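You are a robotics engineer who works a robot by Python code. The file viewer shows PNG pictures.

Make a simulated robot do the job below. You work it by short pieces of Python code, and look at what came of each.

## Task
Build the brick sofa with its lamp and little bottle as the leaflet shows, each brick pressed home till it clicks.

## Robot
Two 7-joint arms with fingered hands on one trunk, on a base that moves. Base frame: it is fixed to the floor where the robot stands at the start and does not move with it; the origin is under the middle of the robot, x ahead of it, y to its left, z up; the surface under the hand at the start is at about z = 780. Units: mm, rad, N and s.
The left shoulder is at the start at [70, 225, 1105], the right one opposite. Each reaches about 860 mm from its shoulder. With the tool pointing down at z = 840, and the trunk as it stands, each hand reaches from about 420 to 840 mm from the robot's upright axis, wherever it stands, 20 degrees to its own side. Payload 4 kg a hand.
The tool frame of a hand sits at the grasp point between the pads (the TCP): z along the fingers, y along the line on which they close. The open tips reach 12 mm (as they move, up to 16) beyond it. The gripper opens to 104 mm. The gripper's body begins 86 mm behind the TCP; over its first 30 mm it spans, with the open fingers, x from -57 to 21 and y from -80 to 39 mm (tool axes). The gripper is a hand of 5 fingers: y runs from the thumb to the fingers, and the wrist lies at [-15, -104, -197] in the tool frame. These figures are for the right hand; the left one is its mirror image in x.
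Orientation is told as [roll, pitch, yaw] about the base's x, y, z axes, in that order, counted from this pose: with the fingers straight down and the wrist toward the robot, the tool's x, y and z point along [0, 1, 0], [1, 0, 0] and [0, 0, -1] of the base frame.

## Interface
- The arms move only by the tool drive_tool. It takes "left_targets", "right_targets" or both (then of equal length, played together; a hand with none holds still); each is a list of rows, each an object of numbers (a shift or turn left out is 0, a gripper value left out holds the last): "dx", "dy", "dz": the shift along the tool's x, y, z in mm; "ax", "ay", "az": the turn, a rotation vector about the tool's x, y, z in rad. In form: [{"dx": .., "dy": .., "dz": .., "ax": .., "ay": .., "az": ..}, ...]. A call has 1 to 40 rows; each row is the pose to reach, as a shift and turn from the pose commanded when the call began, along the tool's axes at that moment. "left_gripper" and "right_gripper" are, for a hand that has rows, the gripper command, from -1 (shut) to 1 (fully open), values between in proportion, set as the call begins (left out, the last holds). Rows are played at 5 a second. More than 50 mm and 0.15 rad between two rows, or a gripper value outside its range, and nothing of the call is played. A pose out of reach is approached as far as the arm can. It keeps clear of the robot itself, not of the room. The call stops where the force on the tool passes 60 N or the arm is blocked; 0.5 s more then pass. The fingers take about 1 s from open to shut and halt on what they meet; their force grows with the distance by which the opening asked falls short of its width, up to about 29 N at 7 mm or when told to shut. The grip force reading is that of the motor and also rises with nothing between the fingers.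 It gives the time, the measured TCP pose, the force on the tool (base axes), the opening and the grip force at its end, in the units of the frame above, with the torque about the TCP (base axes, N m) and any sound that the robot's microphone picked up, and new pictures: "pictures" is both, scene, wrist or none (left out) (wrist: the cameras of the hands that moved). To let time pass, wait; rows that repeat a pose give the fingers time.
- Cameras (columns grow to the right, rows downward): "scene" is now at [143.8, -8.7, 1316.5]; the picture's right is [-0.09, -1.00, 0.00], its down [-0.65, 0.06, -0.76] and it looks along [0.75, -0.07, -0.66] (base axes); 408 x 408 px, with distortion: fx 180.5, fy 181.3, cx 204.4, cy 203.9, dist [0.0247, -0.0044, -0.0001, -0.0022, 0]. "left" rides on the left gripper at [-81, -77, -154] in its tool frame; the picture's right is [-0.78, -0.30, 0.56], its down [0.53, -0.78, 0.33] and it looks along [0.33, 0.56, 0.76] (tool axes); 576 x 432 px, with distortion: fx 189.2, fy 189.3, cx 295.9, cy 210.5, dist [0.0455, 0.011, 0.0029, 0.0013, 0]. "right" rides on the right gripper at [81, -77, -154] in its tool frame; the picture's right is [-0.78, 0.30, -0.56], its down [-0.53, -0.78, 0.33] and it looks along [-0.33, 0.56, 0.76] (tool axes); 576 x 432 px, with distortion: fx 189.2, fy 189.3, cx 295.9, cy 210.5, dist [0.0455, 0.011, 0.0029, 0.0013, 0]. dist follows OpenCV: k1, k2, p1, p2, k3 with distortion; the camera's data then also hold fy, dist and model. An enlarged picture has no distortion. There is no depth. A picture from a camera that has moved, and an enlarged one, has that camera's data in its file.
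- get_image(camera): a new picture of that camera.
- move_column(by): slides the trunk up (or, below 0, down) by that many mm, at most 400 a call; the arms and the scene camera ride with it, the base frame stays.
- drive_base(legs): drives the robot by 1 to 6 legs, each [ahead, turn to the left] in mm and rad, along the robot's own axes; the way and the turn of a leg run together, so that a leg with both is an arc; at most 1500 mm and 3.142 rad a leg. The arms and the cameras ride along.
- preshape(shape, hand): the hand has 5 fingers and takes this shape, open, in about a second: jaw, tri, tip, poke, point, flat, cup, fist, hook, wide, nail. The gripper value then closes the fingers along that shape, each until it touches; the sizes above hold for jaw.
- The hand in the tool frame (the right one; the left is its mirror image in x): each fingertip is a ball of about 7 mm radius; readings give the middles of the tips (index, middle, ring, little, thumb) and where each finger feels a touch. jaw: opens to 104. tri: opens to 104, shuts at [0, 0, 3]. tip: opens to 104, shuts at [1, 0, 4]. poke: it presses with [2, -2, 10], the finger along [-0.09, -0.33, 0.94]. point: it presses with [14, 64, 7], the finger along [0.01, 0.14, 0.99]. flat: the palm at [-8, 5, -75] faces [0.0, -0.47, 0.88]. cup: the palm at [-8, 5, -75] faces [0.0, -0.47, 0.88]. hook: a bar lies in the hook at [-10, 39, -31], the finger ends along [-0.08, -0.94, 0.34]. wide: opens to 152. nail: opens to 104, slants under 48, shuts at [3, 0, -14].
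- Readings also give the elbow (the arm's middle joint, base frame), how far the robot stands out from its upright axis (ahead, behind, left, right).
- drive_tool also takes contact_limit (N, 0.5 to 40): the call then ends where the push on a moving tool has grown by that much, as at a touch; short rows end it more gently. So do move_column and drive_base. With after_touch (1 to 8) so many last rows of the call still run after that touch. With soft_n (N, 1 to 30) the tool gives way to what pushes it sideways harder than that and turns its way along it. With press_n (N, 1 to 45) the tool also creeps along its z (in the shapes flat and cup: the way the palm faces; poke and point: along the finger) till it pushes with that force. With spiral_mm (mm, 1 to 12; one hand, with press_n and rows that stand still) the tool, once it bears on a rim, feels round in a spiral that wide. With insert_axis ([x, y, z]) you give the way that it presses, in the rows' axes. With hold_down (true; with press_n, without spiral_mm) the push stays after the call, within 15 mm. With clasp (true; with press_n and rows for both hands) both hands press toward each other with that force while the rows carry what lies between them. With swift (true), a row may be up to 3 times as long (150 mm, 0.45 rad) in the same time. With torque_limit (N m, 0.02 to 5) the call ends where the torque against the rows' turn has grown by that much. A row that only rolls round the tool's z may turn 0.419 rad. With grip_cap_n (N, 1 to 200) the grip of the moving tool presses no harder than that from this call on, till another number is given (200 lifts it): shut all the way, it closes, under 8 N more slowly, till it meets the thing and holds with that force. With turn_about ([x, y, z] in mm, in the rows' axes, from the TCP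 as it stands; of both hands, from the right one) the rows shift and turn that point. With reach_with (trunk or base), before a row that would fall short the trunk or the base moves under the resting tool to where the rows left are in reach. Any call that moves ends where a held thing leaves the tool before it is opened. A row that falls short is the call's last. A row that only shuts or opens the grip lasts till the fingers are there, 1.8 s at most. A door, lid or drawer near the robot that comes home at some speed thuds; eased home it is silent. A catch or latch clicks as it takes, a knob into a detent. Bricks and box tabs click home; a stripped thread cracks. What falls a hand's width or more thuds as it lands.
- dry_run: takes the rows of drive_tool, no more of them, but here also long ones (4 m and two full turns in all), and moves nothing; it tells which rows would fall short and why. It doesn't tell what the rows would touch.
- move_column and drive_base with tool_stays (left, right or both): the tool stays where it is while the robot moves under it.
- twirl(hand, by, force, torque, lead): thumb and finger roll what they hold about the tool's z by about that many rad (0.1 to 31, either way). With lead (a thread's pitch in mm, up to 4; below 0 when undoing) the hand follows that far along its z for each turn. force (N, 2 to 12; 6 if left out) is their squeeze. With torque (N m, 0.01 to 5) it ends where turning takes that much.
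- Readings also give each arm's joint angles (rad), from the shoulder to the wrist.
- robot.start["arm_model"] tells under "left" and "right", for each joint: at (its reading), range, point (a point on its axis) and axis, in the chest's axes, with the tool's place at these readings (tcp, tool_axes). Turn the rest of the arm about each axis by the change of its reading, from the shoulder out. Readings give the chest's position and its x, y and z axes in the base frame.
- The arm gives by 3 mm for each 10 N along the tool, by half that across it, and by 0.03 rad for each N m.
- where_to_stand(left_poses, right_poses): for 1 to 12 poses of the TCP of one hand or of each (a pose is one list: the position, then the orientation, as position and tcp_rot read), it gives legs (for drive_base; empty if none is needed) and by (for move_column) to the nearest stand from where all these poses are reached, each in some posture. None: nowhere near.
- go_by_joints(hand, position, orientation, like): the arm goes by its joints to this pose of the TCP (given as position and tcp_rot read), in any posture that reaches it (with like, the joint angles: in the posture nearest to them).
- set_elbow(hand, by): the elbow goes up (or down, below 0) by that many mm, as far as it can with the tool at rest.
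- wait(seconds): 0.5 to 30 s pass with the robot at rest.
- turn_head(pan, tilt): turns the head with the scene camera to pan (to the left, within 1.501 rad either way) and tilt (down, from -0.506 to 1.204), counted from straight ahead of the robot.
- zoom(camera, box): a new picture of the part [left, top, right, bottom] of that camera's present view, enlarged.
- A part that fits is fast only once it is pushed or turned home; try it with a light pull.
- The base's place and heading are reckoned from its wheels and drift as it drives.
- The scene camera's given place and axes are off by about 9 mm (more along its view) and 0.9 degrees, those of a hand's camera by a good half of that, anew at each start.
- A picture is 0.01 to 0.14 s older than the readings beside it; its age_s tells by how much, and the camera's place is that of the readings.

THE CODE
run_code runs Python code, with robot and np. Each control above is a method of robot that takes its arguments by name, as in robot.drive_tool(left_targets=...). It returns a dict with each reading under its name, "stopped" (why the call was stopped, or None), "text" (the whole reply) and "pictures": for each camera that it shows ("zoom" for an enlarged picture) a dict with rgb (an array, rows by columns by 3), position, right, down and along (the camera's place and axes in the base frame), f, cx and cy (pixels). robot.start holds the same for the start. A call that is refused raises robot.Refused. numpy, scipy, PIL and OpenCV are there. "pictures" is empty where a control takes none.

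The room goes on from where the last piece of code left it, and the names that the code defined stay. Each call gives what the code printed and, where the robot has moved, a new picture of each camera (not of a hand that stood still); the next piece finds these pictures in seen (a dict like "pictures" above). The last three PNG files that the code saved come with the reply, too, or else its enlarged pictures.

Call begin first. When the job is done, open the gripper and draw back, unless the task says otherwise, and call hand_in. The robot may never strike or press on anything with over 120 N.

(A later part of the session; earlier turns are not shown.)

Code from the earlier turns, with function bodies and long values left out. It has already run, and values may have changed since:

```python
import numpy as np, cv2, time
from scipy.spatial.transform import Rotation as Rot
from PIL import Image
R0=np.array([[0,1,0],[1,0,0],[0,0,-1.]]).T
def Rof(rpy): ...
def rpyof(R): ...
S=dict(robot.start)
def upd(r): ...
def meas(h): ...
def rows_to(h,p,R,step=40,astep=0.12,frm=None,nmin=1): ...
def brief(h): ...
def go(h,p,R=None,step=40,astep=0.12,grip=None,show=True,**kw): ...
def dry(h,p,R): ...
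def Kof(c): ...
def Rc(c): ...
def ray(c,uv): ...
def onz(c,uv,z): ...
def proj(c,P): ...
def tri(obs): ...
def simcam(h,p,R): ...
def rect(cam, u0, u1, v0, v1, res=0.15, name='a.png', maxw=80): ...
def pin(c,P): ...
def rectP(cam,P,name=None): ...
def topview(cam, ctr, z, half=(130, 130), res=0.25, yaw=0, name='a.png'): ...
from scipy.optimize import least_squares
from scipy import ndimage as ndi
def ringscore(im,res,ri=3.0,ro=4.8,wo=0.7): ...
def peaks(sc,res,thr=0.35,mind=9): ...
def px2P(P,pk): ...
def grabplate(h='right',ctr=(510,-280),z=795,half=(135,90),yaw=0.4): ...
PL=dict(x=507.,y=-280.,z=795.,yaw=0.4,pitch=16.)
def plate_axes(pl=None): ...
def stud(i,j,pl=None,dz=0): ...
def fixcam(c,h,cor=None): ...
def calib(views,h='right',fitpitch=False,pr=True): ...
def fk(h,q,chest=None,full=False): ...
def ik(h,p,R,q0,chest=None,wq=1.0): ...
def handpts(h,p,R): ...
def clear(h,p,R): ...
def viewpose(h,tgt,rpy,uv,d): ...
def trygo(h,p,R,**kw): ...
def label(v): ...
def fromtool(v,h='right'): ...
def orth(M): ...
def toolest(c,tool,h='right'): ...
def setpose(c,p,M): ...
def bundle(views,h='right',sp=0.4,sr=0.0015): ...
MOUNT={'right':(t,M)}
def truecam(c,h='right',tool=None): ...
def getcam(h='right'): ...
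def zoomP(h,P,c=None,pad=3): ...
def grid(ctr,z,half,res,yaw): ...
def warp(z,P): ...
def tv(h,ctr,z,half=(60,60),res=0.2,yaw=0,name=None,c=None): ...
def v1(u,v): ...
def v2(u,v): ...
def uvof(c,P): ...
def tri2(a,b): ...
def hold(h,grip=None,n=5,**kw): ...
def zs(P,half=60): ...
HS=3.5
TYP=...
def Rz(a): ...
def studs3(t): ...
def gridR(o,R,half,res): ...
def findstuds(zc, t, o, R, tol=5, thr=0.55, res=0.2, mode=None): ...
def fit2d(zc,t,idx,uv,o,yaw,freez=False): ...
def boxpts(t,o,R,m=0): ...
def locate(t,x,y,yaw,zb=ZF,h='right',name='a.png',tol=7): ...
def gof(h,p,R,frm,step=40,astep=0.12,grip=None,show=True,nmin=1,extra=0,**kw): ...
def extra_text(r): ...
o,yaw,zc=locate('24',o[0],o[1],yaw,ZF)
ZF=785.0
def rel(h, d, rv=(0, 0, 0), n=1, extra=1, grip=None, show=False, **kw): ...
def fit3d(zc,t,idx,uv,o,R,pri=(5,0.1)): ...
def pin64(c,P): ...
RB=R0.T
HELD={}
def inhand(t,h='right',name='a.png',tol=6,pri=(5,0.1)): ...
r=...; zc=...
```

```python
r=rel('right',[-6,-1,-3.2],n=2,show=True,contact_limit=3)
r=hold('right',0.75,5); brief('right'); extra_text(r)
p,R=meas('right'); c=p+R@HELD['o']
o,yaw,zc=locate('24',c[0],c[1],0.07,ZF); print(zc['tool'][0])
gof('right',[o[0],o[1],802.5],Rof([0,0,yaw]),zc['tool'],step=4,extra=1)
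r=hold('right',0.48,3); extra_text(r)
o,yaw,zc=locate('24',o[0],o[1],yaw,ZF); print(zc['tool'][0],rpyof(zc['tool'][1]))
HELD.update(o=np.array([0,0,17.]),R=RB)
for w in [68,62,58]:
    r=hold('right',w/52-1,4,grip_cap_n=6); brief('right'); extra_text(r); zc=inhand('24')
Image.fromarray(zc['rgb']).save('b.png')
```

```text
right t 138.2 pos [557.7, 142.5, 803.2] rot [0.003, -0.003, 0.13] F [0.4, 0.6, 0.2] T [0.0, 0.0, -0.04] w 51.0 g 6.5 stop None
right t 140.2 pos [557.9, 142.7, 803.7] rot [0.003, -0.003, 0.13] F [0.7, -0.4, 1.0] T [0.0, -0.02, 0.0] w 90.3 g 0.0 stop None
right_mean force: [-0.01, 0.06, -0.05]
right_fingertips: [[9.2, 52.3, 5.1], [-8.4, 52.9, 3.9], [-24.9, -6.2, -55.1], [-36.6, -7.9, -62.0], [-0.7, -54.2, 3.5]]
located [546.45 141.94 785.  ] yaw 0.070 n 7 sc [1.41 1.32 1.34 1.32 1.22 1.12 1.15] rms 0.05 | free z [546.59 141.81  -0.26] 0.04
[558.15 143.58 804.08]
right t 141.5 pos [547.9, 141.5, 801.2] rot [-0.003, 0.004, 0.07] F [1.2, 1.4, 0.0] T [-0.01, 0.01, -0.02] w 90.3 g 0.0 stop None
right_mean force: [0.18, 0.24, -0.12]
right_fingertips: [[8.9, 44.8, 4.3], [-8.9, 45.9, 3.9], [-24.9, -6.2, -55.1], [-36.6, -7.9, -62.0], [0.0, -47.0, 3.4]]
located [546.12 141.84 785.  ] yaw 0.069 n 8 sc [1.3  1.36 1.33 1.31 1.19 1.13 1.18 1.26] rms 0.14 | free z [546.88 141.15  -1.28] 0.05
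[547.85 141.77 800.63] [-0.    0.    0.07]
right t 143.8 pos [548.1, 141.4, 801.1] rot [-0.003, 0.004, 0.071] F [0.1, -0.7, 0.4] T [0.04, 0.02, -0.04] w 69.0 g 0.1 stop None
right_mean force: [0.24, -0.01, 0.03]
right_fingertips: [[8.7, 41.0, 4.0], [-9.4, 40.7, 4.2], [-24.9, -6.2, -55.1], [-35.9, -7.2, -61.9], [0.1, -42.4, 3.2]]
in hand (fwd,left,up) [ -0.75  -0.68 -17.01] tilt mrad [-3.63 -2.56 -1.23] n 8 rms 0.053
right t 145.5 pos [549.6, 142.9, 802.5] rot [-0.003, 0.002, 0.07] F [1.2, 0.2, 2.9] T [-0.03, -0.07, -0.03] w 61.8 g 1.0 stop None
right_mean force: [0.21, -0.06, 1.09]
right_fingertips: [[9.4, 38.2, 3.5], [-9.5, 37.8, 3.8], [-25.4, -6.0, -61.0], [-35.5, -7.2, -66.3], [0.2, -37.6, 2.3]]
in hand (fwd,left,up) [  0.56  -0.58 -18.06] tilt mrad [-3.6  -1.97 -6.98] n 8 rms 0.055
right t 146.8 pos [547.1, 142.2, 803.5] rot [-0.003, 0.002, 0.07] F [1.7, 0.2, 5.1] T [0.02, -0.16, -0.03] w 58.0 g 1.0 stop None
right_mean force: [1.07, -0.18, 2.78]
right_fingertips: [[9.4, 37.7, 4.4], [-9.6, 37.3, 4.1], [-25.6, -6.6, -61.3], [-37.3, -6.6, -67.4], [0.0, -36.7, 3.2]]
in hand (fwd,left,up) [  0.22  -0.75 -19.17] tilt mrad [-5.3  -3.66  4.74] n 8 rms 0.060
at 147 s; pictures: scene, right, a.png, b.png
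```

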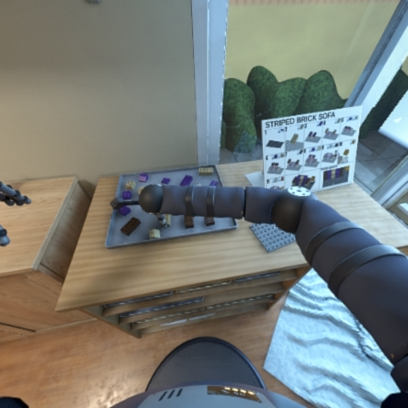

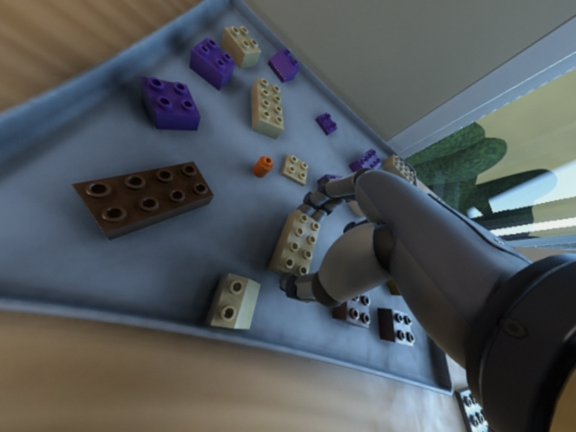

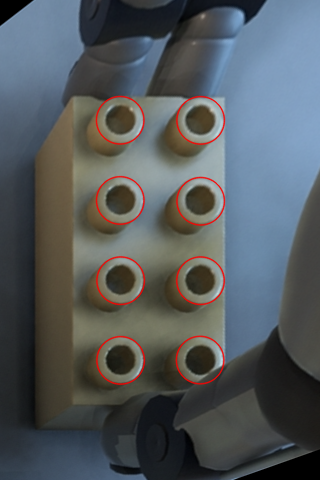

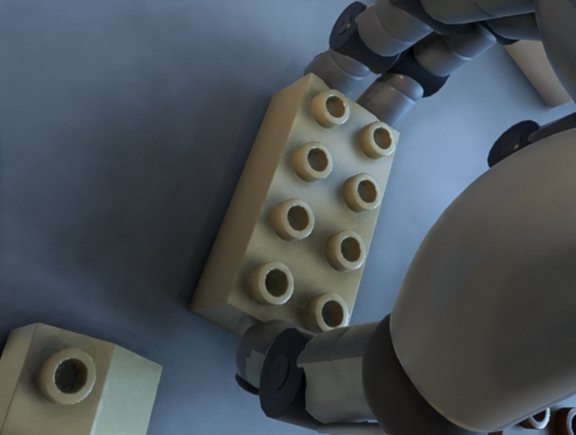

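```python
r=hold('right',54/52-1,5,grip_cap_n=6); brief('right'); extra_text(r); zc=inhand('24')
r=rel('right',[0,0,6],n=2,extra=2,show=True); extra_text(r); zc=inhand('24')
r=hold('right',50/52-1,5,grip_cap_n=6); brief('right'); extra_text(r); zc=inhand('24')
r=hold('right',None,10); brief('right'); extra_text(r); zc=inhand('24')
```

```text
right t 148.3 pos [547.3, 142.1, 803.8] rot [0.0, 0.002, 0.071] F [3.2, -0.9, 6.7] T [0.0, -0.18, -0.04] w 54.5 g 5.2 stop None
right_mean force: [1.26, -0.06, 3.81]
right_fingertips: [[9.3, 36.1, 4.8], [-8.3, 36.4, 3.7], [-24.7, -4.9, -64.5], [-36.1, -6.1, -69.9], [-0.3, -33.6, 3.3]]
right_touch: [[9.4, 32.9, 4.2], [-7.9, 32.7, 4.3], -, -, [0.5, -30.7, 2.7]]
in hand (fwd,left,up) [  0.9   -0.51 -19.08] tilt mrad [-3.48 -0.7  -6.4 ] n 8 rms 0.059
right t 149.6 pos [547.3, 142.0, 812.9] rot [0.0, -0.002, 0.07] F [2.4, -0.1, 4.9] T [-0.06, 0.14, 0.02] w 49.5 g 1.2 stop None
right_mean force: [1.51, -0.18, 9.18]
right_fingertips: [[8.5, 32.0, 3.2], [-8.6, 32.1, 4.3], [-24.4, -5.8, -62.2], [-37.5, -7.1, -68.4], [0.1, -30.5, 1.8]]
Traceback (most recent call last):
  File "code35", line 3, in <module>
    r=rel('right',[0,0,6],n=2,extra=2,show=True); extra_text(r); zc=inhand('24')
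                                                                    ~~~~~~^^^^^^
  File "code32", line 28, in inhand
    idx,uv,sc,d=findstuds(zc,t,o,R,tol if it==0 else 2.5); o,R,e=fit3d(zc,t,idx,uv,o,R,pri)
                                                                 ~~~~~^^^^^^^^^^^^^^^^^^^^^
  File "code32", line 18, in fit3d
    s=least_squares(f,np.zeros(6),loss='soft_l1',f_scale=2.); return o+s.x[:3],Rot.from_rotvec(s.x[3:]).as_matrix()@R,np.sqrt(np.mean(s.fun[:-6]**2))*0.04
  File "code32", line 17, in f
    return np.r_[(np.c_[mx,my]-uv).ravel()*sc/0.04,x[:3]/pri[0],x[3:]/pri[1]]
                  ~~~~~~~~~~~~^~~
ValueError: operands could not be broadcast together with shapes (0,2) (0,)
at 150 s; pictures: scene, right, a.png
```

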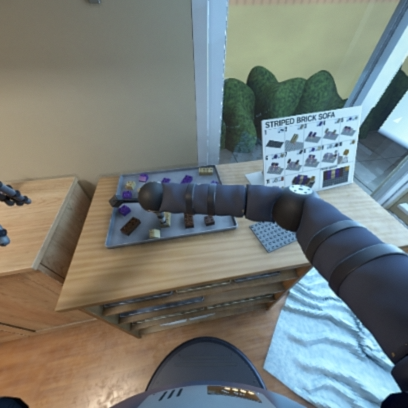

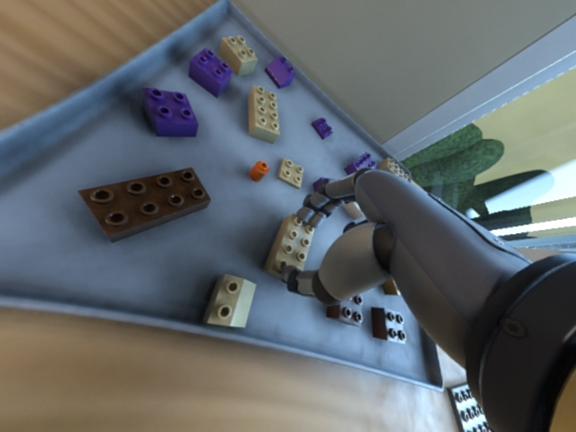

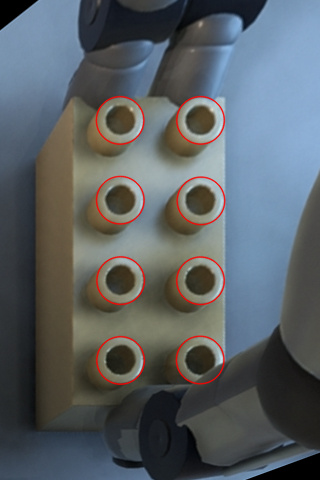

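```python
r=rel('right',[0,0,10],n=2,extra=1,show=True)
r=hold('right',0.52,4)
o,yaw,zc=locate('24',548,141.5,0.07,ZF); print(zc['tool'][0])
gof('right',[o[0],o[1],812],Rof([0,0,yaw]),zc['tool'],step=6,extra=1)
o,yaw,zc=locate('24',o[0],o[1],yaw,ZF); print(zc['tool'][0])
r=gof('right',[o[0],o[1],797.5],Rof([0,0,yaw]),zc['tool'],step=4,contact_limit=3,extra=1)
HELD.update(o=np.array([0,0,13.]),R=RB); zc=inhand('24')
for w in [64,60,57,54]:
    r=hold('right',w/52-1,5,grip_cap_n=6); brief('right'); extra_text(r); zc=inhand('24')
Image.fromarray(zc['rgb']).save('b.png')
```

```text
right t 150.8 pos [546.9, 143.6, 818.6] rot [-0.003, 0.005, 0.072] F [0.6, 0.2, 0.1] T [0.02, 0.03, -0.02] w 52.8 g 0.0 stop stopped in row 3 (right hand): the held thing left the tool; the commanded pose is now the measured one
located [545.45 141.77 785.  ] yaw 0.077 n 8 sc [1.32 1.44 1.35 1.37 1.22 1.24 1.19 1.29] rms 0.04 | free z [545.47 141.76  -0.03] 0.04
[547.15 143.51 818.43]
right t 153.0 pos [545.1, 140.3, 810.4] rot [-0.003, 0.005, 0.072] F [-0.3, 0.4, 0.2] T [0.01, -0.01, -0.01] w 78.3 g 0.0 stop None
located [545.49 141.45 785.  ] yaw 0.077 n 8 sc [1.34 1.41 1.36 1.32 1.19 1.2  1.17 1.3 ] rms 0.05 | free z [545.61 141.34  -0.22] 0.05
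[545.31 140.35 810.8 ]
right t 154.3 pos [544.2, 143.2, 797.7] rot [0.006, -0.003, 0.078] F [0.2, 0.0, 0.5] T [-0.04, -0.02, 0.01] w 78.3 g 0.0 stop None
in hand (fwd,left,up) [  0.44  -0.87 -12.52] tilt mrad [-9.73  6.09 -4.51] n 8 rms 0.056
right t 155.9 pos [544.4, 143.2, 798.1] rot [0.006, -0.003, 0.078] F [-0.2, 0.3, -0.1] T [-0.01, -0.01, 0.0] w 63.1 g 0.0 stop None
right_mean force: [0.2, 0.0, 0.12]
right_fingertips: [[8.1, 39.4, 4.3], [-8.5, 38.8, 4.0], [-24.6, -7.2, -54.8], [-35.1, -8.9, -61.9], [-0.2, -38.9, 2.7]]
in hand (fwd,left,up) [ -0.21  -0.69 -12.63] tilt mrad [-9.06  9.21 -6.13] n 8 rms 0.052
right t 157.6 pos [544.8, 142.8, 798.6] rot [0.006, -0.003, 0.078] F [0.5, 0.7, 1.6] T [0.01, -0.04, 0.03] w 60.4 g 0.2 stop None
right_mean force: [0.45, -0.04, 1.7]
right_fingertips: [[7.7, 36.9, 4.3], [-7.5, 37.4, 4.1], [-25.5, -7.1, -57.7], [-36.7, -8.6, -64.0], [-0.2, -38.1, 3.0]]
in hand (fwd,left,up) [ -0.24  -0.7  -13.43] tilt mrad [-8.72  6.13  3.84] n 8 rms 0.044
right t 159.3 pos [546.5, 142.5, 799.4] rot [0.006, -0.005, 0.078] F [0.9, 0.1, 6.3] T [0.0, -0.17, -0.05] w 55.2 g 2.8 stop None
right_mean force: [1.13, 0.05, 3.71]
right_fingertips: [[8.9, 36.1, 4.3], [-8.4, 36.0, 4.2], [-25.1, -4.7, -62.3], [-37.6, -6.9, -67.5], [-0.6, -33.9, 3.1]]
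right_touch: [[9.2, 33.3, 3.4], [-7.9, 32.8, 4.0], -, -, [-0.6, -31.4, 3.2]]
in hand (fwd,left,up) [  0.63  -0.68 -14.46] tilt mrad [-14.19   8.15   6.29] n 8 rms 0.065
right t 160.8 pos [546.2, 141.7, 800.0] rot [0.006, -0.006, 0.08] F [2.6, 0.1, 8.7] T [0.04, -0.28, -0.09] w 55.2 g 5.4 stop None
right_mean force: [2.33, 0.0, 5.59]
right_fingertips: [[8.9, 36.1, 4.3], [-9.6, 36.2, 4.3], [-25.3, -5.1, -65.3], [-36.4, -6.8, -69.0], [-0.6, -33.9, 3.1]]
right_touch: [[9.1, 33.1, 3.9], [-8.6, 33.8, 3.8], -, -, [-0.3, -31.2, 2.9]]
in hand (fwd,left,up) [  1.05  -0.76 -15.67] tilt mrad [-14.91   6.64  -7.21] n 8 rms 0.092
at 161 s; pictures: scene, right, a.png, b.png
```

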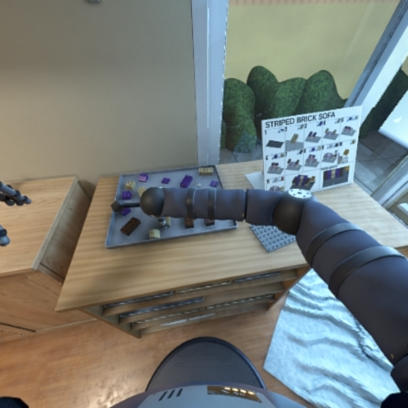

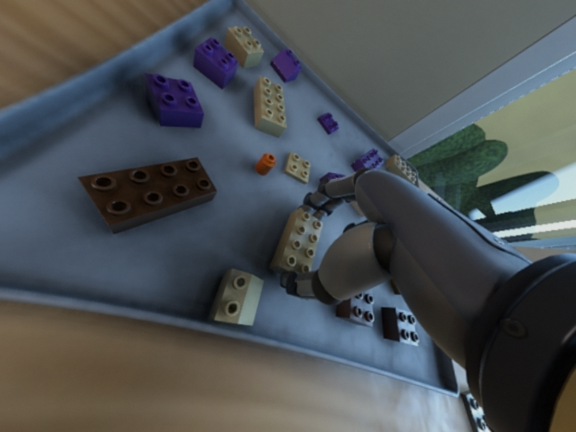

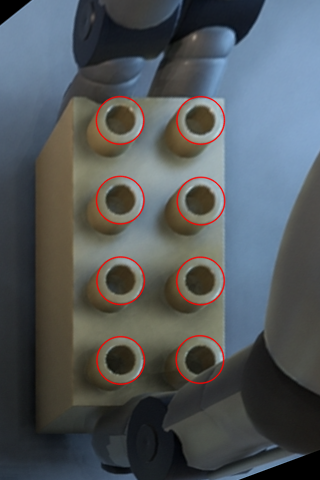

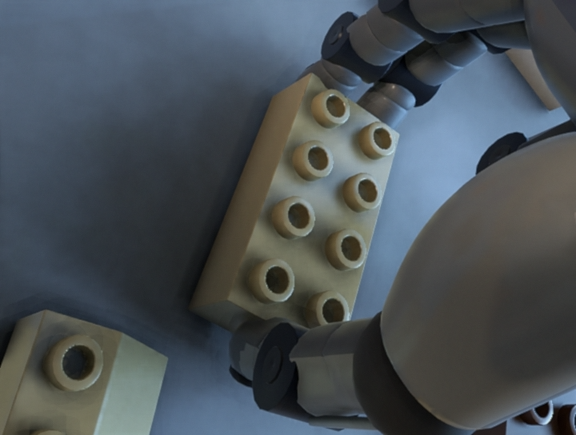

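```python
def st(h='right'):
    print('t',S['clock'],'z',S[h+'_position'][2],'F',S[h+'_contact_force'],'T',S[h+'_torque'],'w',S[h+'_width'],'g',S[h+'_grip_force'],'tips',np.array(S[h+'_fingertips'])[[0,1,4]].tolist(),S['stopped'] or '')
for i in range(2):
    hold('right',None,3); st(); inhand('24',name=None)
for i in range(3):
    rel('right',[0,0,2.5],extra=1); st()
    try: zc=inhand('24',name=None)
    except Exception as e: print('lost',e); break
    if HELD['o'][2]>18: break
Image.fromarray(zc['rgb']).save('b.png')
```

```text
t 161.9 z 800.0 F [2.0, 0.3, 8.2] T [0.03, -0.16, -0.04] w 55.2 g 4.9 tips [[7.8, 35.0, 4.3], [-9.6, 36.2, 4.3], [-0.6, -33.9, 3.1]] 
in hand (fwd,left,up) [  0.89  -0.54 -15.32] tilt mrad [-12.61   9.61 -11.44] n 8 rms 0.056
t 163.0 z 800.3 F [2.1, 0.7, 8.4] T [0.04, -0.18, -0.05] w 55.1 g 5.9 tips [[7.8, 35.0, 4.3], [-9.6, 36.2, 4.3], [-0.6, -33.9, 3.1]] 
in hand (fwd,left,up) [  0.84  -0.78 -15.84] tilt mrad [-13.76   8.05  -0.1 ] n 8 rms 0.057
t 163.7 z 802.1 F [0.7, -0.2, 5.2] T [0.01, -0.14, -0.02] w 55.2 g 4.7 tips [[7.9, 34.6, 4.7], [-8.6, 35.4, 4.4], [-0.5, -34.9, 3.0]] 
in hand (fwd,left,up) [  0.36  -0.54 -17.22] tilt mrad [-12.93   6.47  -6.55] n 8 rms 0.083
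t 164.4 z 803.4 F [1.3, 1.0, 4.3] T [0.0, -0.19, -0.02] w 54.7 g 4.2 tips [[7.9, 34.6, 4.7], [-8.6, 35.4, 4.4], [-0.5, -34.9, 3.0]] 
in hand (fwd,left,up) [  0.23  -0.57 -19.64] tilt mrad [-8.98  4.16 -0.6 ] n 8 rms 0.126
at 164 s; pictures: scene, right, b.png
```

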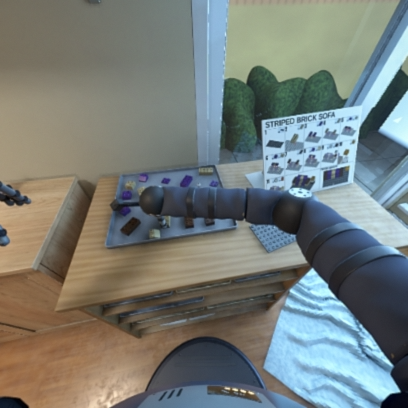

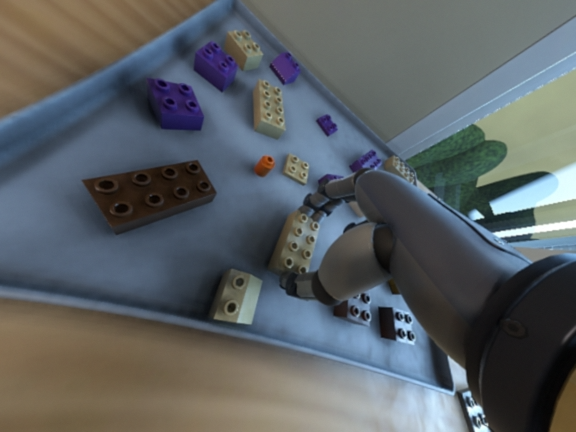

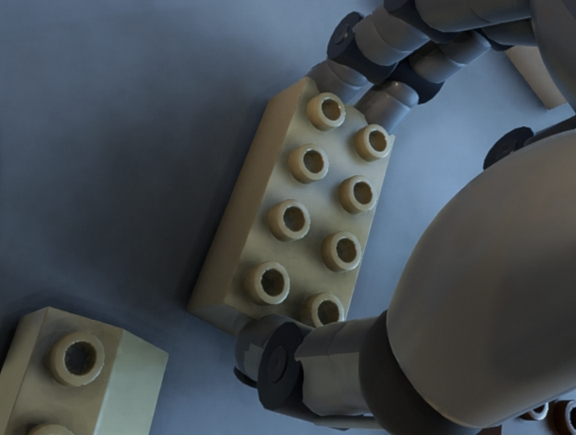

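```python
def W2G(w): return float(np.clip(w/52-1,-1,1))
def approach(t,x,y,yaw,zt,w,zhov=None,h='right',zb=None):
    zb=ZF if zb is None else zb
    o,yaw,zc=locate(t,x,y,yaw,zb,name=None)
    if zhov:
        gof(h,[o[0],o[1],zhov],Rof([0,0,yaw]),zc['tool'],step=15,extra=1,grip=W2G(w),show=False)
        o,yaw,zc=locate(t,o[0],o[1],yaw,zb,name=None)
    gof(h,[o[0],o[1],zt],Rof([0,0,yaw]),zc['tool'],step=5,contact_limit=3,extra=1)
    HELD.update(o=np.array([0,0,zt-zb]),R=RB); inhand(t); return o,yaw
hold('right',W2G(79),3); rel('right',[0,0,35],n=2)
upd(robot.preshape(shape='tip',hand='right')); hold('right',W2G(78),3); st()
o,yaw=approach('24',545.5,141.5,0.07,798,78,822)
r=hold('right',-1,5,grip_cap_n=10); st(); extra_text(r); inhand('24')
for i in range(3):
    rel('right',[0,0,3],extra=1); st()
    try: zc=inhand('24',name=None)
    except Exception as e: print('lost',e); break
    if HELD['o'][2]>18: break
Image.fromarray(zc['rgb']).save('b.png')
```

```text
t 169.1 z 837.8 F [-0.6, 0.1, -0.7] T [-0.02, 0.0, -0.04] w 79.4 g 0.1 tips [[-0.5, 46.8, 4.7], [-9.3, -4.1, -47.5], [0.5, -47.3, 2.9]] 
located [545.43 143.17 785.  ] yaw 0.080 n 8 sc [1.34 1.45 1.3  1.4  1.23 1.28 1.23 1.26] rms 0.03 | free z [545.47 143.13  -0.1 ] 0.02
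located [545.33 142.99 785.  ] yaw 0.080 n 8 sc [1.32 1.4  1.3  1.38 1.18 1.31 1.14 1.21] rms 0.07 | free z [545.62 142.73  -0.56] 0.05
right t 171.3 pos [544.8, 141.8, 797.4] rot [0.005, -0.002, 0.08] F [-0.4, -0.9, 0.4] T [0.0, 0.02, 0.03] w 79.4 g 0.1 stop None
in hand (fwd,left,up) [  1.07   0.14 -13.34] tilt mrad [-13.07   8.08  -2.33] n 8 rms 0.058
t 173.4 z 799.6 F [0.1, 0.3, 1.4] T [-0.04, 0.02, 0.01] w 54.1 g 10.3 tips [[0.3, 28.4, 4.4], [-9.1, -3.5, -47.7], [-0.3, -40.3, 2.9]] 
right_mean force: [0.52, 0.1, 1.64]
right_fingertips: [[0.3, 28.4, 4.4], [-9.1, -3.5, -47.7], [-25.3, -7.6, -56.1], [-35.7, -8.0, -63.1], [-0.3, -40.3, 2.9]]
Traceback (most recent call last):
  File "code38", line 14, in <module>
    r=hold('right',-1,5,grip_cap_n=10); st(); extra_text(r); inhand('24')
                                                             ~~~~~~^^^^^^
  File "code32", line 28, in inhand
    idx,uv,sc,d=findstuds(zc,t,o,R,tol if it==0 else 2.5); o,R,e=fit3d(zc,t,idx,uv,o,R,pri)
                                                                 ~~~~~^^^^^^^^^^^^^^^^^^^^^
  File "code32", line 18, in fit3d
    s=least_squares(f,np.zeros(6),loss='soft_l1',f_scale=2.); return o+s.x[:3],Rot.from_rotvec(s.x[3:]).as_matrix()@R,np.sqrt(np.mean(s.fun[:-6]**2))*0.04
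  File "code32", line 17, in f
    return np.r_[(np.c_[mx,my]-uv).ravel()*sc/0.04,x[:3]/pri[0],x[3:]/pri[1]]
                  ~~~~~~~~~~~~^~~
ValueError: operands could not be broadcast together with shapes (0,2) (0,)
at 173 s; pictures: scene, right, a.png
```

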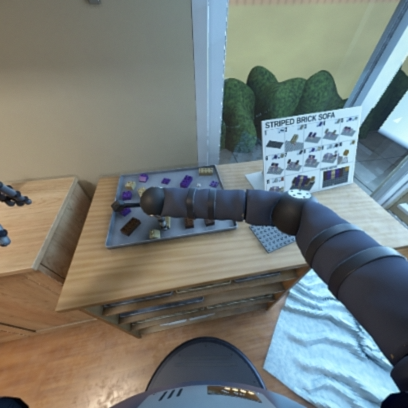

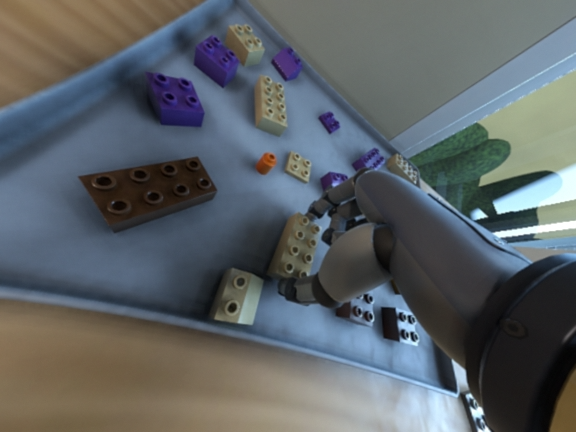

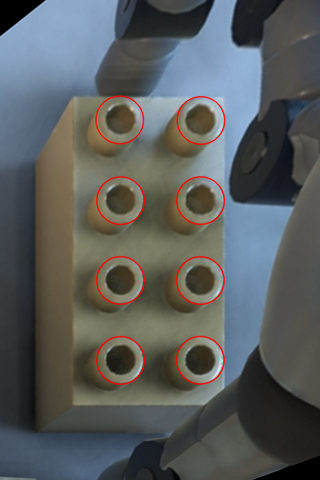

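```python
def coarse(zc,t,o,R,rng=7.5,yr=0.15,res=0.3):
    T=TYP[t]; P=gridR(np.array(o)+R[:,2]*(T['H']+HS),R,(T['W']/2+rng+8,T['L']/2+rng+8),res); sc=ringscore(warp(zc,P),res,2.8,4.75); sc=np.clip(sc,0,None)**2
    cy,cx=(T['L']/2+rng+8)/res,(T['W']/2+rng+8)/res; d=np.arange(-rng,rng+.01,0.3); DX,DY=np.meshgrid(d,d); best=(-1,)
    for a in np.arange(-yr,yr+1e-6,0.015):
        M=studs3(t)@Rz(a).T; s=sum(ndi.map_coordinates(sc,[cy-(m[0]+DX)/res,cx-(m[1]+DY)/res],order=1) for m in M); k=np.argmax(s)
        if s.flat[k]>best[0]: best=(s.flat[k],DX.flat[k],DY.flat[k],a)
    return np.array(o)+R@np.array([best[1],best[2],0]),R@Rz(best[3])
def inhand(t,h='right',name='a.png',tol=3,pri=(5,0.1),gripped=True,pr=True):
    c=getcam(h); p,Rt=c['tool']; ob,Rb=HELD['o'].copy(),HELD['R']
    ft=np.array(S[h+'_fingertips'])
    if S[h+'_grip_force']>0.5 and gripped: ob[1]=(ft[0,1]+ft[4,1])/2+HELD.get('off',0)
    o=p+Rt@ob; R=Rt@Rb
    zc=zoomP(h,boxpts(t,o,R,10),c); o,R=coarse(zc,t,o,R)
    for it in range(2):
        idx,uv,sc,d=findstuds(zc,t,o,R,tol if it==0 else 2); o,R,e=fit3d(zc,t,idx,uv,o,R,pri)
    HELD.update(o=Rt.T@(o-p),R=Rt.T@R,t=t)
    if pr: print('in hand (fwd,left,up)',R0@HELD['o'],'tilt mrad',Rot.from_matrix(R0@HELD['R']).as_rotvec()*1000,'n',len(idx),'rms %.3f'%e,'zbot %.1f'%o[2])
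    if name: Image.fromarray(d).save(name)
    return zc
inhand('24')
for i in range(3):
    rel('right',[0,0,3],extra=1); st()
    try: zc=inhand('24',name=None)
    except Exception as e: print('lost',e); break
    if HELD['o'][2]>18: break
Image.fromarray(zc['rgb']).save('b.png')
```

```text
in hand (fwd,left,up) [ -5.01  -0.11 -15.22] tilt mrad [-10.36   4.26  -3.51] n 8 rms 0.052 zbot 784.5
t 174.3 z 801.0 F [-0.2, -0.3, -0.3] T [0.01, 0.04, 0.02] w 50.4 g 10.1 tips [[-0.1, 27.6, 3.6], [-10.0, -3.6, -56.9], [0.2, -40.0, 3.0]] 
in hand (fwd,left,up) [ -5.18  -0.86 -15.94] tilt mrad [-19.15   4.12  -3.38] n 8 rms 0.074 zbot 786.0
t 174.9 z 804.6 F [0.2, 0.3, -0.4] T [0.01, 0.01, -0.01] w 50.4 g 10.1 tips [[-0.1, 27.6, 3.6], [-8.5, -1.4, -59.5], [0.2, -40.0, 3.0]] 
in hand (fwd,left,up) [ -5.11  -0.86 -16.04] tilt mrad [-19.38   3.43  -4.63] n 8 rms 0.087 zbot 788.9
t 175.5 z 807.7 F [-0.3, -0.8, -0.4] T [-0.03, 0.01, 0.02] w 50.4 g 9.3 tips [[-0.1, 27.6, 3.6], [-8.5, -1.4, -59.5], [0.2, -40.0, 3.0]] 
in hand (fwd,left,up) [ -5.14  -0.86 -16.02] tilt mrad [-20.2    4.33  -4.79] n 8 rms 0.098 zbot 792.5
at 176 s; pictures: scene, right, a.png, b.png
```

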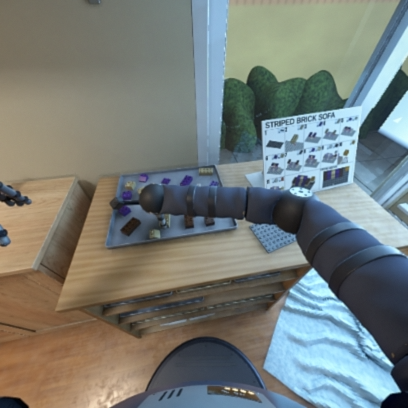

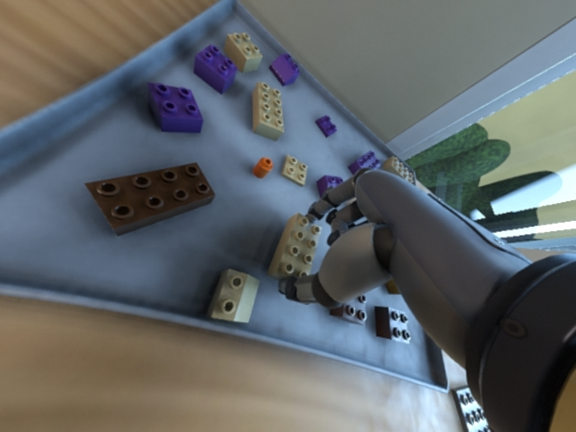

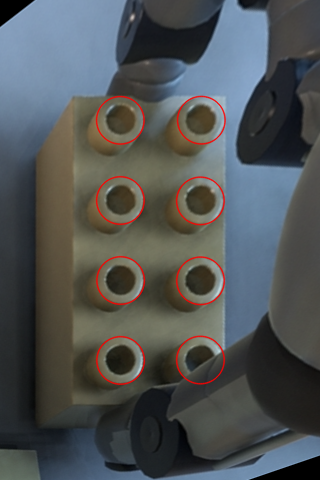

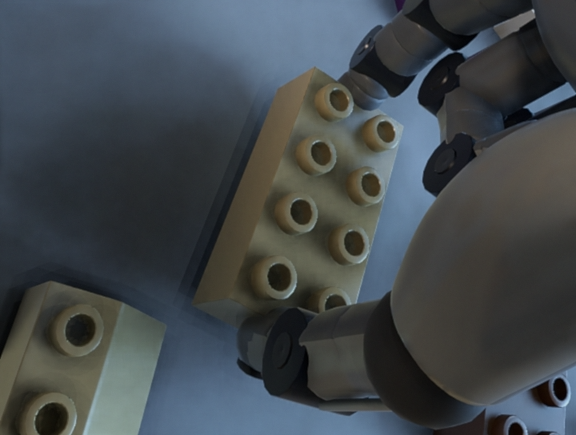

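```python
HS=3.7
PLACED=[]   # (type, i centre, j centre, bottom height over the plate's top)
def ZP(): return PL['z']-HS
def tgtpos(i,j,hb=0): p=stud(i,j); p[2]=ZP()+hb; return p
def topstuds():
    hgt={(i,j):0. for i in range(13) for j in range(7)}
    for t,i,j,hb in PLACED:
        T=TYP[t]
        for di in np.arange(-T['W']/32+.5,T['W']/32):
            for dj in np.arange(-T['L']/32+.5,T['L']/32): hgt[(round(i+di),round(j+dj))]=None
        for x,y in T['st']: hgt[(round(i-y/16),round(j+x/16))]=hb+T['H']
    return {k:v for k,v in hgt.items() if v is not None}
def seeplate(h='right',ic=6,c=None,span=5,name=None,pr=True,tol=3.5,levels=None):
    c=c or getcam(h); ts=topstuds(); ks=[k for k in ts if abs(k[0]-ic)<=span]
    M=np.array([stud(k[0],k[1],dz=ts[k]) for k in ks]); hs=np.array([ts[k] for k in ks])
    zc=zoomP(h,np.r_[M+[9,9,0],M-[9,9,0],M+[9,-9,0],M+[-9,9,0]],c); p,Rt=c['tool']; t,Mm=MOUNT[h]
    cam=lambda x: setpose(zc,p+x[:3]+Rot.from_rotvec(x[3:]).as_matrix()@Rt@t,Rot.from_rotvec(x[3:]).as_matrix()@Rt@Mm)
    x=np.zeros(6); Rp=Rz(PL['yaw'])
    for it in range(2):
        cc=cam(x); MM=[];UV=[];KK=[]
        for lv in sorted(set(hs)):
            if levels is not None and not any(abs(lv-l)<.1 for l in levels): continue
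            P=gridR(stud(ic,3,dz=lv),Rp,(16*span+20,66),0.25); im=warp(cc,P); pk=peaks(ringscore(im,0.25,2.8,4.75),0.25,0.9)
            if not len(pk): continue
            Wp=px2P(P,pk)
            for k,m in zip([k for k in ks if ts[k]==lv],M[hs==lv]):
                d=np.linalg.norm(Wp-m,axis=1); j=np.argmin(d)
                if d[j]<(tol if it==0 else 0.6): MM.append(m);UV.append(uvof(cc,Wp[j]));KK.append(k)
        MM=np.array(MM);UV=np.array(UV); scl=np.linalg.norm(MM-cc['position'],axis=1)[:,None]/zc['f']
        def f(x):
            mx,my=pin64(cam(x),MM); return np.r_[((np.c_[mx,my]-UV)*scl).ravel()/0.05,x[:3]/2.0,x[3:]/0.01]
        s=least_squares(f,x,x_scale=[1,1,1,.005,.005,.005],loss='cauchy',f_scale=2. if it else 6.); x=s.x
    e=np.median(np.linalg.norm(s.fun[:-6].reshape(-1,2),axis=1))*0.05
    if pr: print('plate: n',len(MM),'med %.3f'%e,'tool corr',x[:3],x[3:]*1000)
    cc=cam(x); cc['tool']=(p+x[:3],Rot.from_rotvec(x[3:]).as_matrix()@Rt); cc['match']=(KK,MM,UV)
    if name:
        d=zc['rgb'].copy()
        for u in UV: cv2.circle(d,(int(u[0]*16),int(u[1]*16)),24,(255,0,0),-1,cv2.LINE_AA,4)
        Image.fromarray(d).save(name)
    return cc
def berr(t,i,j,hb,h='right',name=None,pr=True,hand=True):
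    if hand: inhand(t,h,name='a.png' if name else None,pr=pr)
    cc=seeplate(h,ic=int(round(i)),name=name,pr=pr); p,Rt=cc['tool']; o=p+Rt@HELD['o']; R=Rt@HELD['R']; Rp=Rz(PL['yaw'])
    e=Rp.T@(o-tgtpos(i,j,hb)); rv=Rot.from_matrix(Rp.T@R).as_rotvec()
    print('  brick-target (fwd,left,up)',e,'mrad',(rv*1000).round(1),'| tool',p)
    return e,rv,cc
def toolfor(i,j,hb,up,h='right'):
    Rp=Rz(PL['yaw']); yw=Rot.from_matrix(R0@HELD['R']).as_rotvec()[2]; Rt=Rof([0,0,PL['yaw']-yw])
    return tgtpos(i,j,hb)+[0,0,up]-Rt@HELD['o'],Rt
rel('right',[0,0,60],n=3,extra=0)
p,R=toolfor(4.5,4.5,0,60); trygo('right',p,R,step=35)
p,R=toolfor(4.5,4.5,0,18); go('right',p,R,step=15); hold('right',None,2)
e,rv,cc=berr('24',4.5,4.5,0,name='b.png'); st()
```

```text
right t 179.2 pos [529.2, -239.6, 861.3] rot [0.002, -0.003, 0.406] F [0.1, -0.6, 0.0] T [0.01, -0.02, 0.02] w 49.1 g 9.7 stop None
right t 180.2 pos [525.6, -242.0, 818.9] rot [0.0, -0.001, 0.406] F [0.3, 0.2, -0.8] T [-0.01, 0.01, -0.03] w 49.1 g 10.5 stop None
in hand (fwd,left,up) [ -5.51  -1.33 -15.63] tilt mrad [-32.29  19.09  -2.42] n 8 rms 0.075 zbot 803.9
plate: n 47 med 0.031 tool corr [ 0.87  0.12 -1.03] [-0.44 -0.4  -0.49]
  brick-target (fwd,left,up) [ 0.02 -1.4  16.4 ] mrad [-32.6  17.3   3.9] | tool [ 526.41 -241.82  818.54]
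t 180.7 z 819.3 F [0.8, -0.2, -0.1] T [-0.05, 0.02, 0.01] w 49.1 g 9.9 tips [[-0.1, 27.6, 3.6], [-8.5, -1.4, -59.5], [-0.5, -39.3, 3.4]]
at 181 s; pictures: scene, right, a.png, b.png
```

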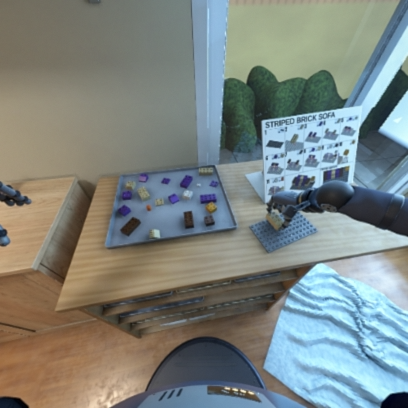

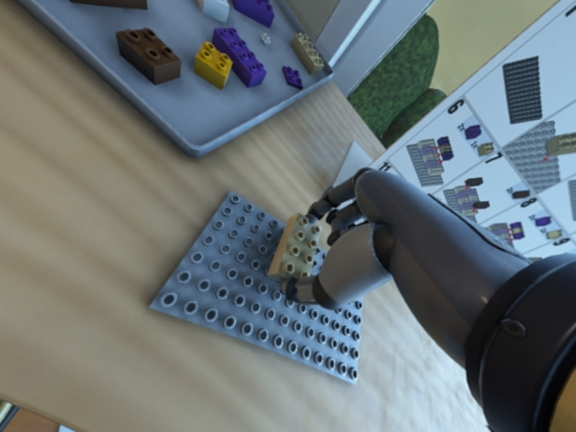

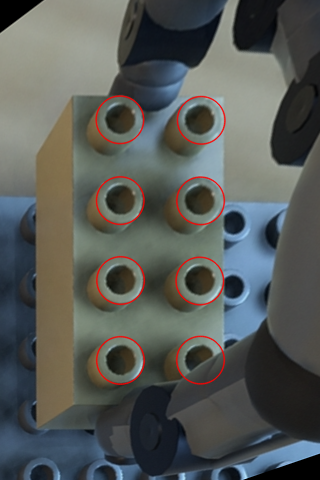

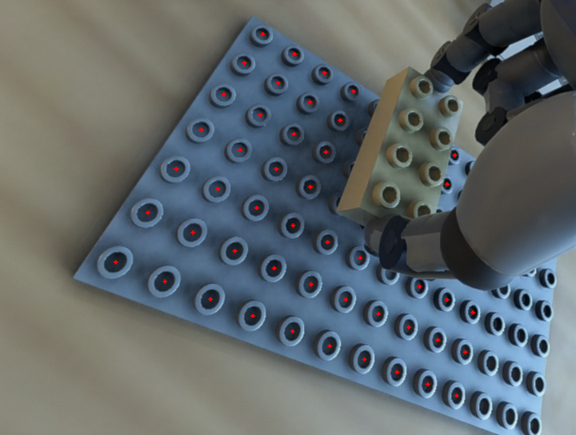

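```python
Rp=Rz(PL['yaw'])
def tp():
    cc=seeplate('right',4,pr=False); return Rp.T@cc['tool'][0],Rot.from_matrix(Rp.T@cc['tool'][1]@R0.T).as_rotvec()*1000
p0,r0=tp(); cum=np.zeros(3)
for d in [(0,0,0),(0,1,0),(0,1,0),(0,1,0),(0,-1,0),(0,-1,0),(1,0,0),(1,0,0),(-1,0,0),(-1,0,0),(0,0,-3),(0,0,-3),(0,0,3)]:
    rel('right',Rp@np.array(d,float),extra=2); cum+=d; p,r_=tp(); print(d,'cmd',cum,'got',p-p0,'err',p-p0-cum,'rot',r_.round(1),S['clock'])
```

```text
(0, 0, 0) cmd [0. 0. 0.] got [-0.04 -0.05  0.02] err [-0.04 -0.05  0.02] rot [-0.2 -1.4  6.2] 181.4
(0, 1, 0) cmd [0. 1. 0.] got [-0.48  1.25 -0.12] err [-0.48  0.25 -0.12] rot [-0.4 -1.5  6.2] 182.1
(0, 1, 0) cmd [0. 2. 0.] got [-1.34  1.65  0.76] err [-1.34 -0.35  0.76] rot [-0.2 -1.4  6.3] 182.8
(0, 1, 0) cmd [0. 3. 0.] got [-0.69  2.5   0.67] err [-0.69 -0.5   0.67] rot [-0.1 -2.   6.1] 183.5
(0, -1, 0) cmd [0. 2. 0.] got [-0.11  1.17  0.41] err [-0.11 -0.83  0.41] rot [-0.5 -1.5  6.4] 184.2
(0, -1, 0) cmd [0. 1. 0.] got [-0.33  0.22  0.36] err [-0.33 -0.78  0.36] rot [ 0.1 -0.7  6.4] 184.9
(1, 0, 0) cmd [1. 1. 0.] got [-0.24  0.21  1.27] err [-1.24 -0.79  1.27] rot [-0.2 -1.6  6.4] 185.6
(1, 0, 0) cmd [2. 1. 0.] got [0.08 1.21 0.42] err [-1.92  0.21  0.42] rot [-0.2 -0.9  5.9] 186.4
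(-1, 0, 0) cmd [1. 1. 0.] got [0.04 0.32 1.19] err [-0.96 -0.68  1.19] rot [-0.1 -1.5  6.4] 187.2
(-1, 0, 0) cmd [0. 1. 0.] got [-0.71  0.64  0.88] err [-0.71 -0.36  0.88] rot [-0.2 -1.4  6.3] 187.9
(0, 0, -3) cmd [ 0.  1. -3.] got [-0.57  0.37 -1.9 ] err [-0.57 -0.63  1.1 ] rot [-0.4 -2.1  6.4] 188.6
(0, 0, -3) cmd [ 0.  1. -6.] got [-0.44  0.43 -4.14] err [-0.44 -0.57  1.86] rot [ 0.2 -1.4  6.3] 189.3
(0, 0, 3) cmd [ 0.  1. -3.] got [-1.24  0.18 -2.02] err [-1.24 -0.82  0.98] rot [-0.3 -1.5  6.2] 190.0
at 190 s; pictures: scene, 408_zoom.png, 411_zoom.png, 414_zoom.png
```

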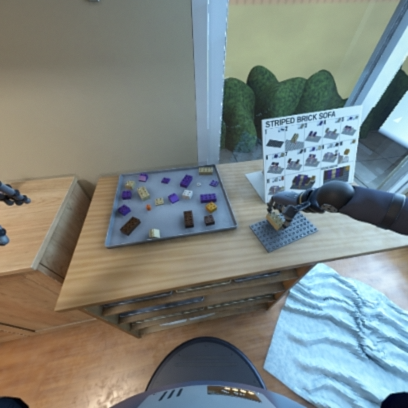

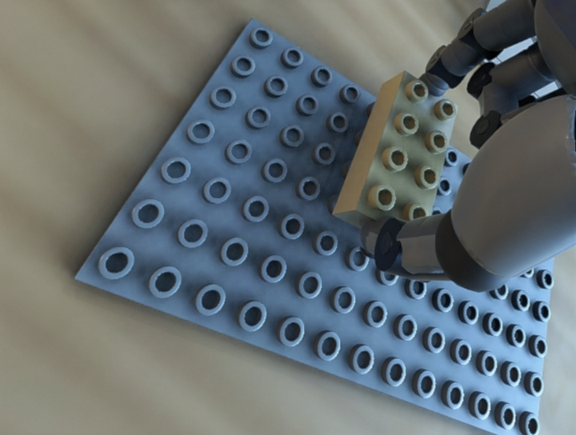

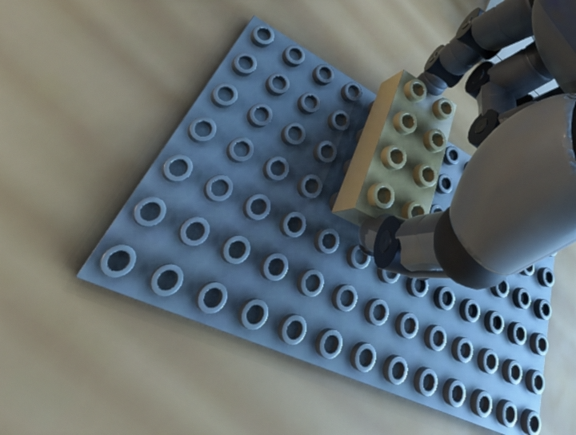

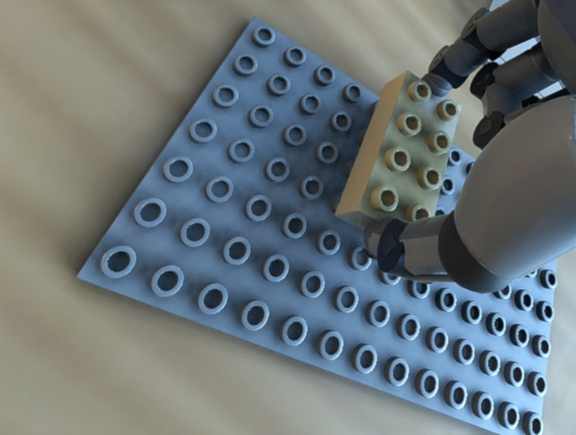

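```python
GAP=0.2; LIP=4.0; SLX=0.0
def profile(t):
    T=TYP[t]; l=T['L']/2-GAP; H_=T['H']
    if t=='sl': return [(-l,0),(l,0),(l,H_),(SLX,H_),(-l,LIP)]
    return [(-l,0),(l,0),(l,H_),(-l,H_)]
def edge_samples(t,camb):
    # camb: camera place in the brick's frame. returns points, tangents, edge ids
    T=TYP[t]; out=[]
    if t in('rb','rp'):
        r=8-GAP; a0=np.arctan2(camb[1],camb[0])
        for a in np.arange(0,2*np.pi,0.13):
            n=np.array([np.cos(a),np.sin(a),0]); tg=np.array([-n[1],n[0],0]); out.append((n*r+[0,0,T['H']],tg,0))
            if np.cos(a-a0)>0.15: out.append((n*r,tg,1))
        da=np.arccos(r/np.hypot(*camb[:2]))
        for k,a in enumerate((a0+da,a0-da)):
            for z in np.arange(1,T['H']-.5,0.8): out.append((np.array([r*np.cos(a),r*np.sin(a),z]),np.array([0,0,1.]),2+k))
    else:
        pf=np.array(profile(t),float); w=T['W']/2-GAP; n=len(pf); vis=[]
        for k in range(n):
            a,b=pf[k],pf[(k+1)%n]; nn=np.array([b[1]-a[1],-(b[0]-a[0])]); vis.append(nn@(camb[[0,2]]-a)/np.linalg.norm(nn)>12)
        E=[]
        for k in range(n):
            a,b=pf[k],pf[(k+1)%n]
            for s in(-1,1):
                if vis[k] or s*camb[1]>w+12: E.append((np.array([a[0],s*w,a[1]]),np.array([b[0],s*w,b[1]])))
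            if vis[k] or vis[k-1]: E.append((np.array([a[0],-w,a[1]]),np.array([a[0],w,a[1]])))
        for k,(A,B) in enumerate(E):
            L_=np.linalg.norm(B-A); tg=(B-A)/L_
            for s in np.arange(1.5,L_-1.2,1.0): out.append((A+tg*s,tg,k))
    P=np.array([o[0] for o in out]);G=np.array([o[1] for o in out]);I=np.array([o[2] for o in out]); ok=np.ones(len(P),bool)
    for x,y in T['st']:
        for z in np.linspace(T['H'],T['H']+HS,4):
            q=P+(camb-P)*((z-P[:,2])/(camb[2]-P[:,2]))[:,None]; ok&=np.hypot(q[:,0]-x,q[:,1]-y)>5.7
    return P[ok],G[ok],I[ok]
def edge_obs(zc,t,o,R,rng=1.0):
    P,G,I=edge_samples(t,R.T@(zc['position']-o)); Wp=o+P@R.T
    u=np.c_[pin64(zc,Wp)]; tg=np.c_[pin64(zc,Wp+G@R.T*0.5)]-u; tg/=np.linalg.norm(tg,axis=1)[:,None]; nr=np.c_[-tg[:,1],tg[:,0]]
    ppm=zc['f']/((o-zc['position'])@np.array(zc['along'])); L=np.log(zc['rgb'].astype(np.float32)+10)
    s=np.arange(-rng*ppm-1,rng*ppm+1.01,0.25); prof=0
    for a in (-1.5,-0.5,0.5,1.5):
        q=u[:,None]+nr[:,None]*s[None,:,None]+tg[:,None]*a; prof=prof+cv2.remap(zc['rgb'].astype(np.float32),q[...,0].astype(np.float32),q[...,1].astype(np.float32),cv2.INTER_LINEAR)/4
    g=np.linalg.norm(ndi.gaussian_filter1d(prof,2.5,axis=1,order=1),axis=2)*4; k=np.argmax(g[:,2:-2],1)+2; gm=g[np.arange(len(k)),k]
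    H_,W_=zc['rgb'].shape[:2]
    ok=(k>2)&(k<len(s)-3)&(gm>2.5)&(u[:,0]>5)&(u[:,0]<W_-5)&(u[:,1]>5)&(u[:,1]<H_-5)
    return P[ok],(u+nr*s[k][:,None])[ok],nr[ok],I[ok],ppm
def fitfull(zc,t,o,R,pri=(5,0.1),prior=None,usestuds=True,draw=None,rngs=(1.2,0.7,0.5)):
    o0,R0_=prior if prior else (o,R); sp=np.ones(3)*pri[0]; sr=np.ones(3)*pri[1]
    for rng in rngs:
        idx,uv,sc,d=findstuds(zc,t,o,R,2.0)
        if len(idx): k=sc>0.85*np.percentile(sc,60); idx=np.array(idx)[k]; uv=uv[k]
        else: idx=np.zeros(0,int); uv=np.zeros((0,2))
        M=studs3(t)[idx]; P,U,N,I,ppm=edge_obs(zc,t,o,R,rng)
        def f(x):
            Rr=Rot.from_rotvec(x[3:]).as_matrix()@R; oo=o+x[:3]
            return np.r_[(np.c_[pin64(zc,oo+M@Rr.T)]-uv).ravel()/ppm/0.05,((np.c_[pin64(zc,oo+P@Rr.T)]-U)*N).sum(1)/ppm/0.15]
        def g(x):
            r=f(x); c=1.5 if rng>1 else 1.0; r=np.sign(r)*np.sqrt(c*c*np.log1p((r/c)**2))
            return np.r_[r,(o+x[:3]-o0)/sp,Rot.from_matrix(Rot.from_rotvec(x[3:]).as_matrix()@R@R0_.T).as_rotvec()/sr]
        s=least_squares(g,np.zeros(6),x_scale=[1,1,1,.03,.03,.03]); r=f(s.x); o=o+s.x[:3]; R=Rot.from_rotvec(s.x[3:]).as_matrix()@R
    ns=2*len(M); info=dict(ns=len(M),srms=float(np.sqrt(np.mean(r[:ns]**2))*0.05) if ns else 0,ne=int((abs(r[ns:])<1).sum()),byedge={int(i):round(float(np.median(r[ns:][I==i])*0.15),2) for i in set(I)})
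    if draw:
        d=cv2.resize(zc['rgb'],None,fx=2,fy=2,interpolation=cv2.INTER_CUBIC); Pa,_,_=edge_samples(t,R.T@(zc['position']-o))
        for u in np.c_[pin64(zc,o+np.r_[Pa,studs3(t)]@R.T)]: cv2.circle(d,(int((u[0]*2+.5)*16),int((u[1]*2+.5)*16)),16,(255,0,0),-1,cv2.LINE_AA,4)
        Image.fromarray(d).save(draw)
    return o,R,info
def inhand(t,h='right',name=None,pri=(5,0.1),gripped=True,pr=True,c=None):
    c=c or getcam(h); p,Rt=c['tool']; ob,Rb=HELD['o'].copy(),HELD['R']
    ft=np.array(S[h+'_fingertips'])
    if S[h+'_grip_force']>0.5 and gripped: ob[1]=(ft[0,1]+ft[4,1])/2+HELD.get('off',0)
    o=p+Rt@ob; R=Rt@Rb
    zc=zoomP(h,boxpts(t,o,R,9),c); o,R=coarse(zc,t,o,R,yr=0.15 if len(TYP[t]['st'])>1 else 0)
    idx,uv,sc,d=findstuds(zc,t,o,R,2.5)
    if len(idx)>=3: o,R,e=fit3d(zc,t,idx,uv,o,R,(2,0.03))
    o,R,info=fitfull(zc,t,o,R,pri,draw=name)
    HELD.update(o=Rt.T@(o-p),R=Rt.T@R,t=t,info=info)
    if pr: print('in hand',R0@HELD['o'],'mrad',(Rot.from_matrix(R0@HELD['R']).as_rotvec()*1000).round(1),'ns',info['ns'],'%.3f'%info['srms'],'ne',info['ne'],'zbot %.1f'%o[2])
    return zc
for i in range(2): zc=inhand('24',name='a.png'); print(HELD['info'])
```

```text
in hand [ -5.    -1.07 -16.77] mrad [-3.4 15.2  2.4] ns 5 0.142 ne 206 zbot 800.3
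{'ns': 5, 'srms': 0.14218776925969298, 'ne': 206, 'byedge': {0: -0.02, 1: 0.03, 2: 0.05, 3: -0.02, 4: -0.02, 5: 0.04, 6: -0.36, 7: -0.02, 8: -0.02}}
in hand [ -5.01  -1.06 -16.72] mrad [-3.4 15.1  2.4] ns 5 0.129 ne 204 zbot 800.3
{'ns': 5, 'srms': 0.1294499065726303, 'ne': 204, 'byedge': {0: -0.02, 1: 0.04, 2: 0.05, 3: -0.02, 4: -0.02, 5: 0.07, 6: -0.13, 7: -0.02, 8: -0.01}}
at 190 s; pictures: a.png
```

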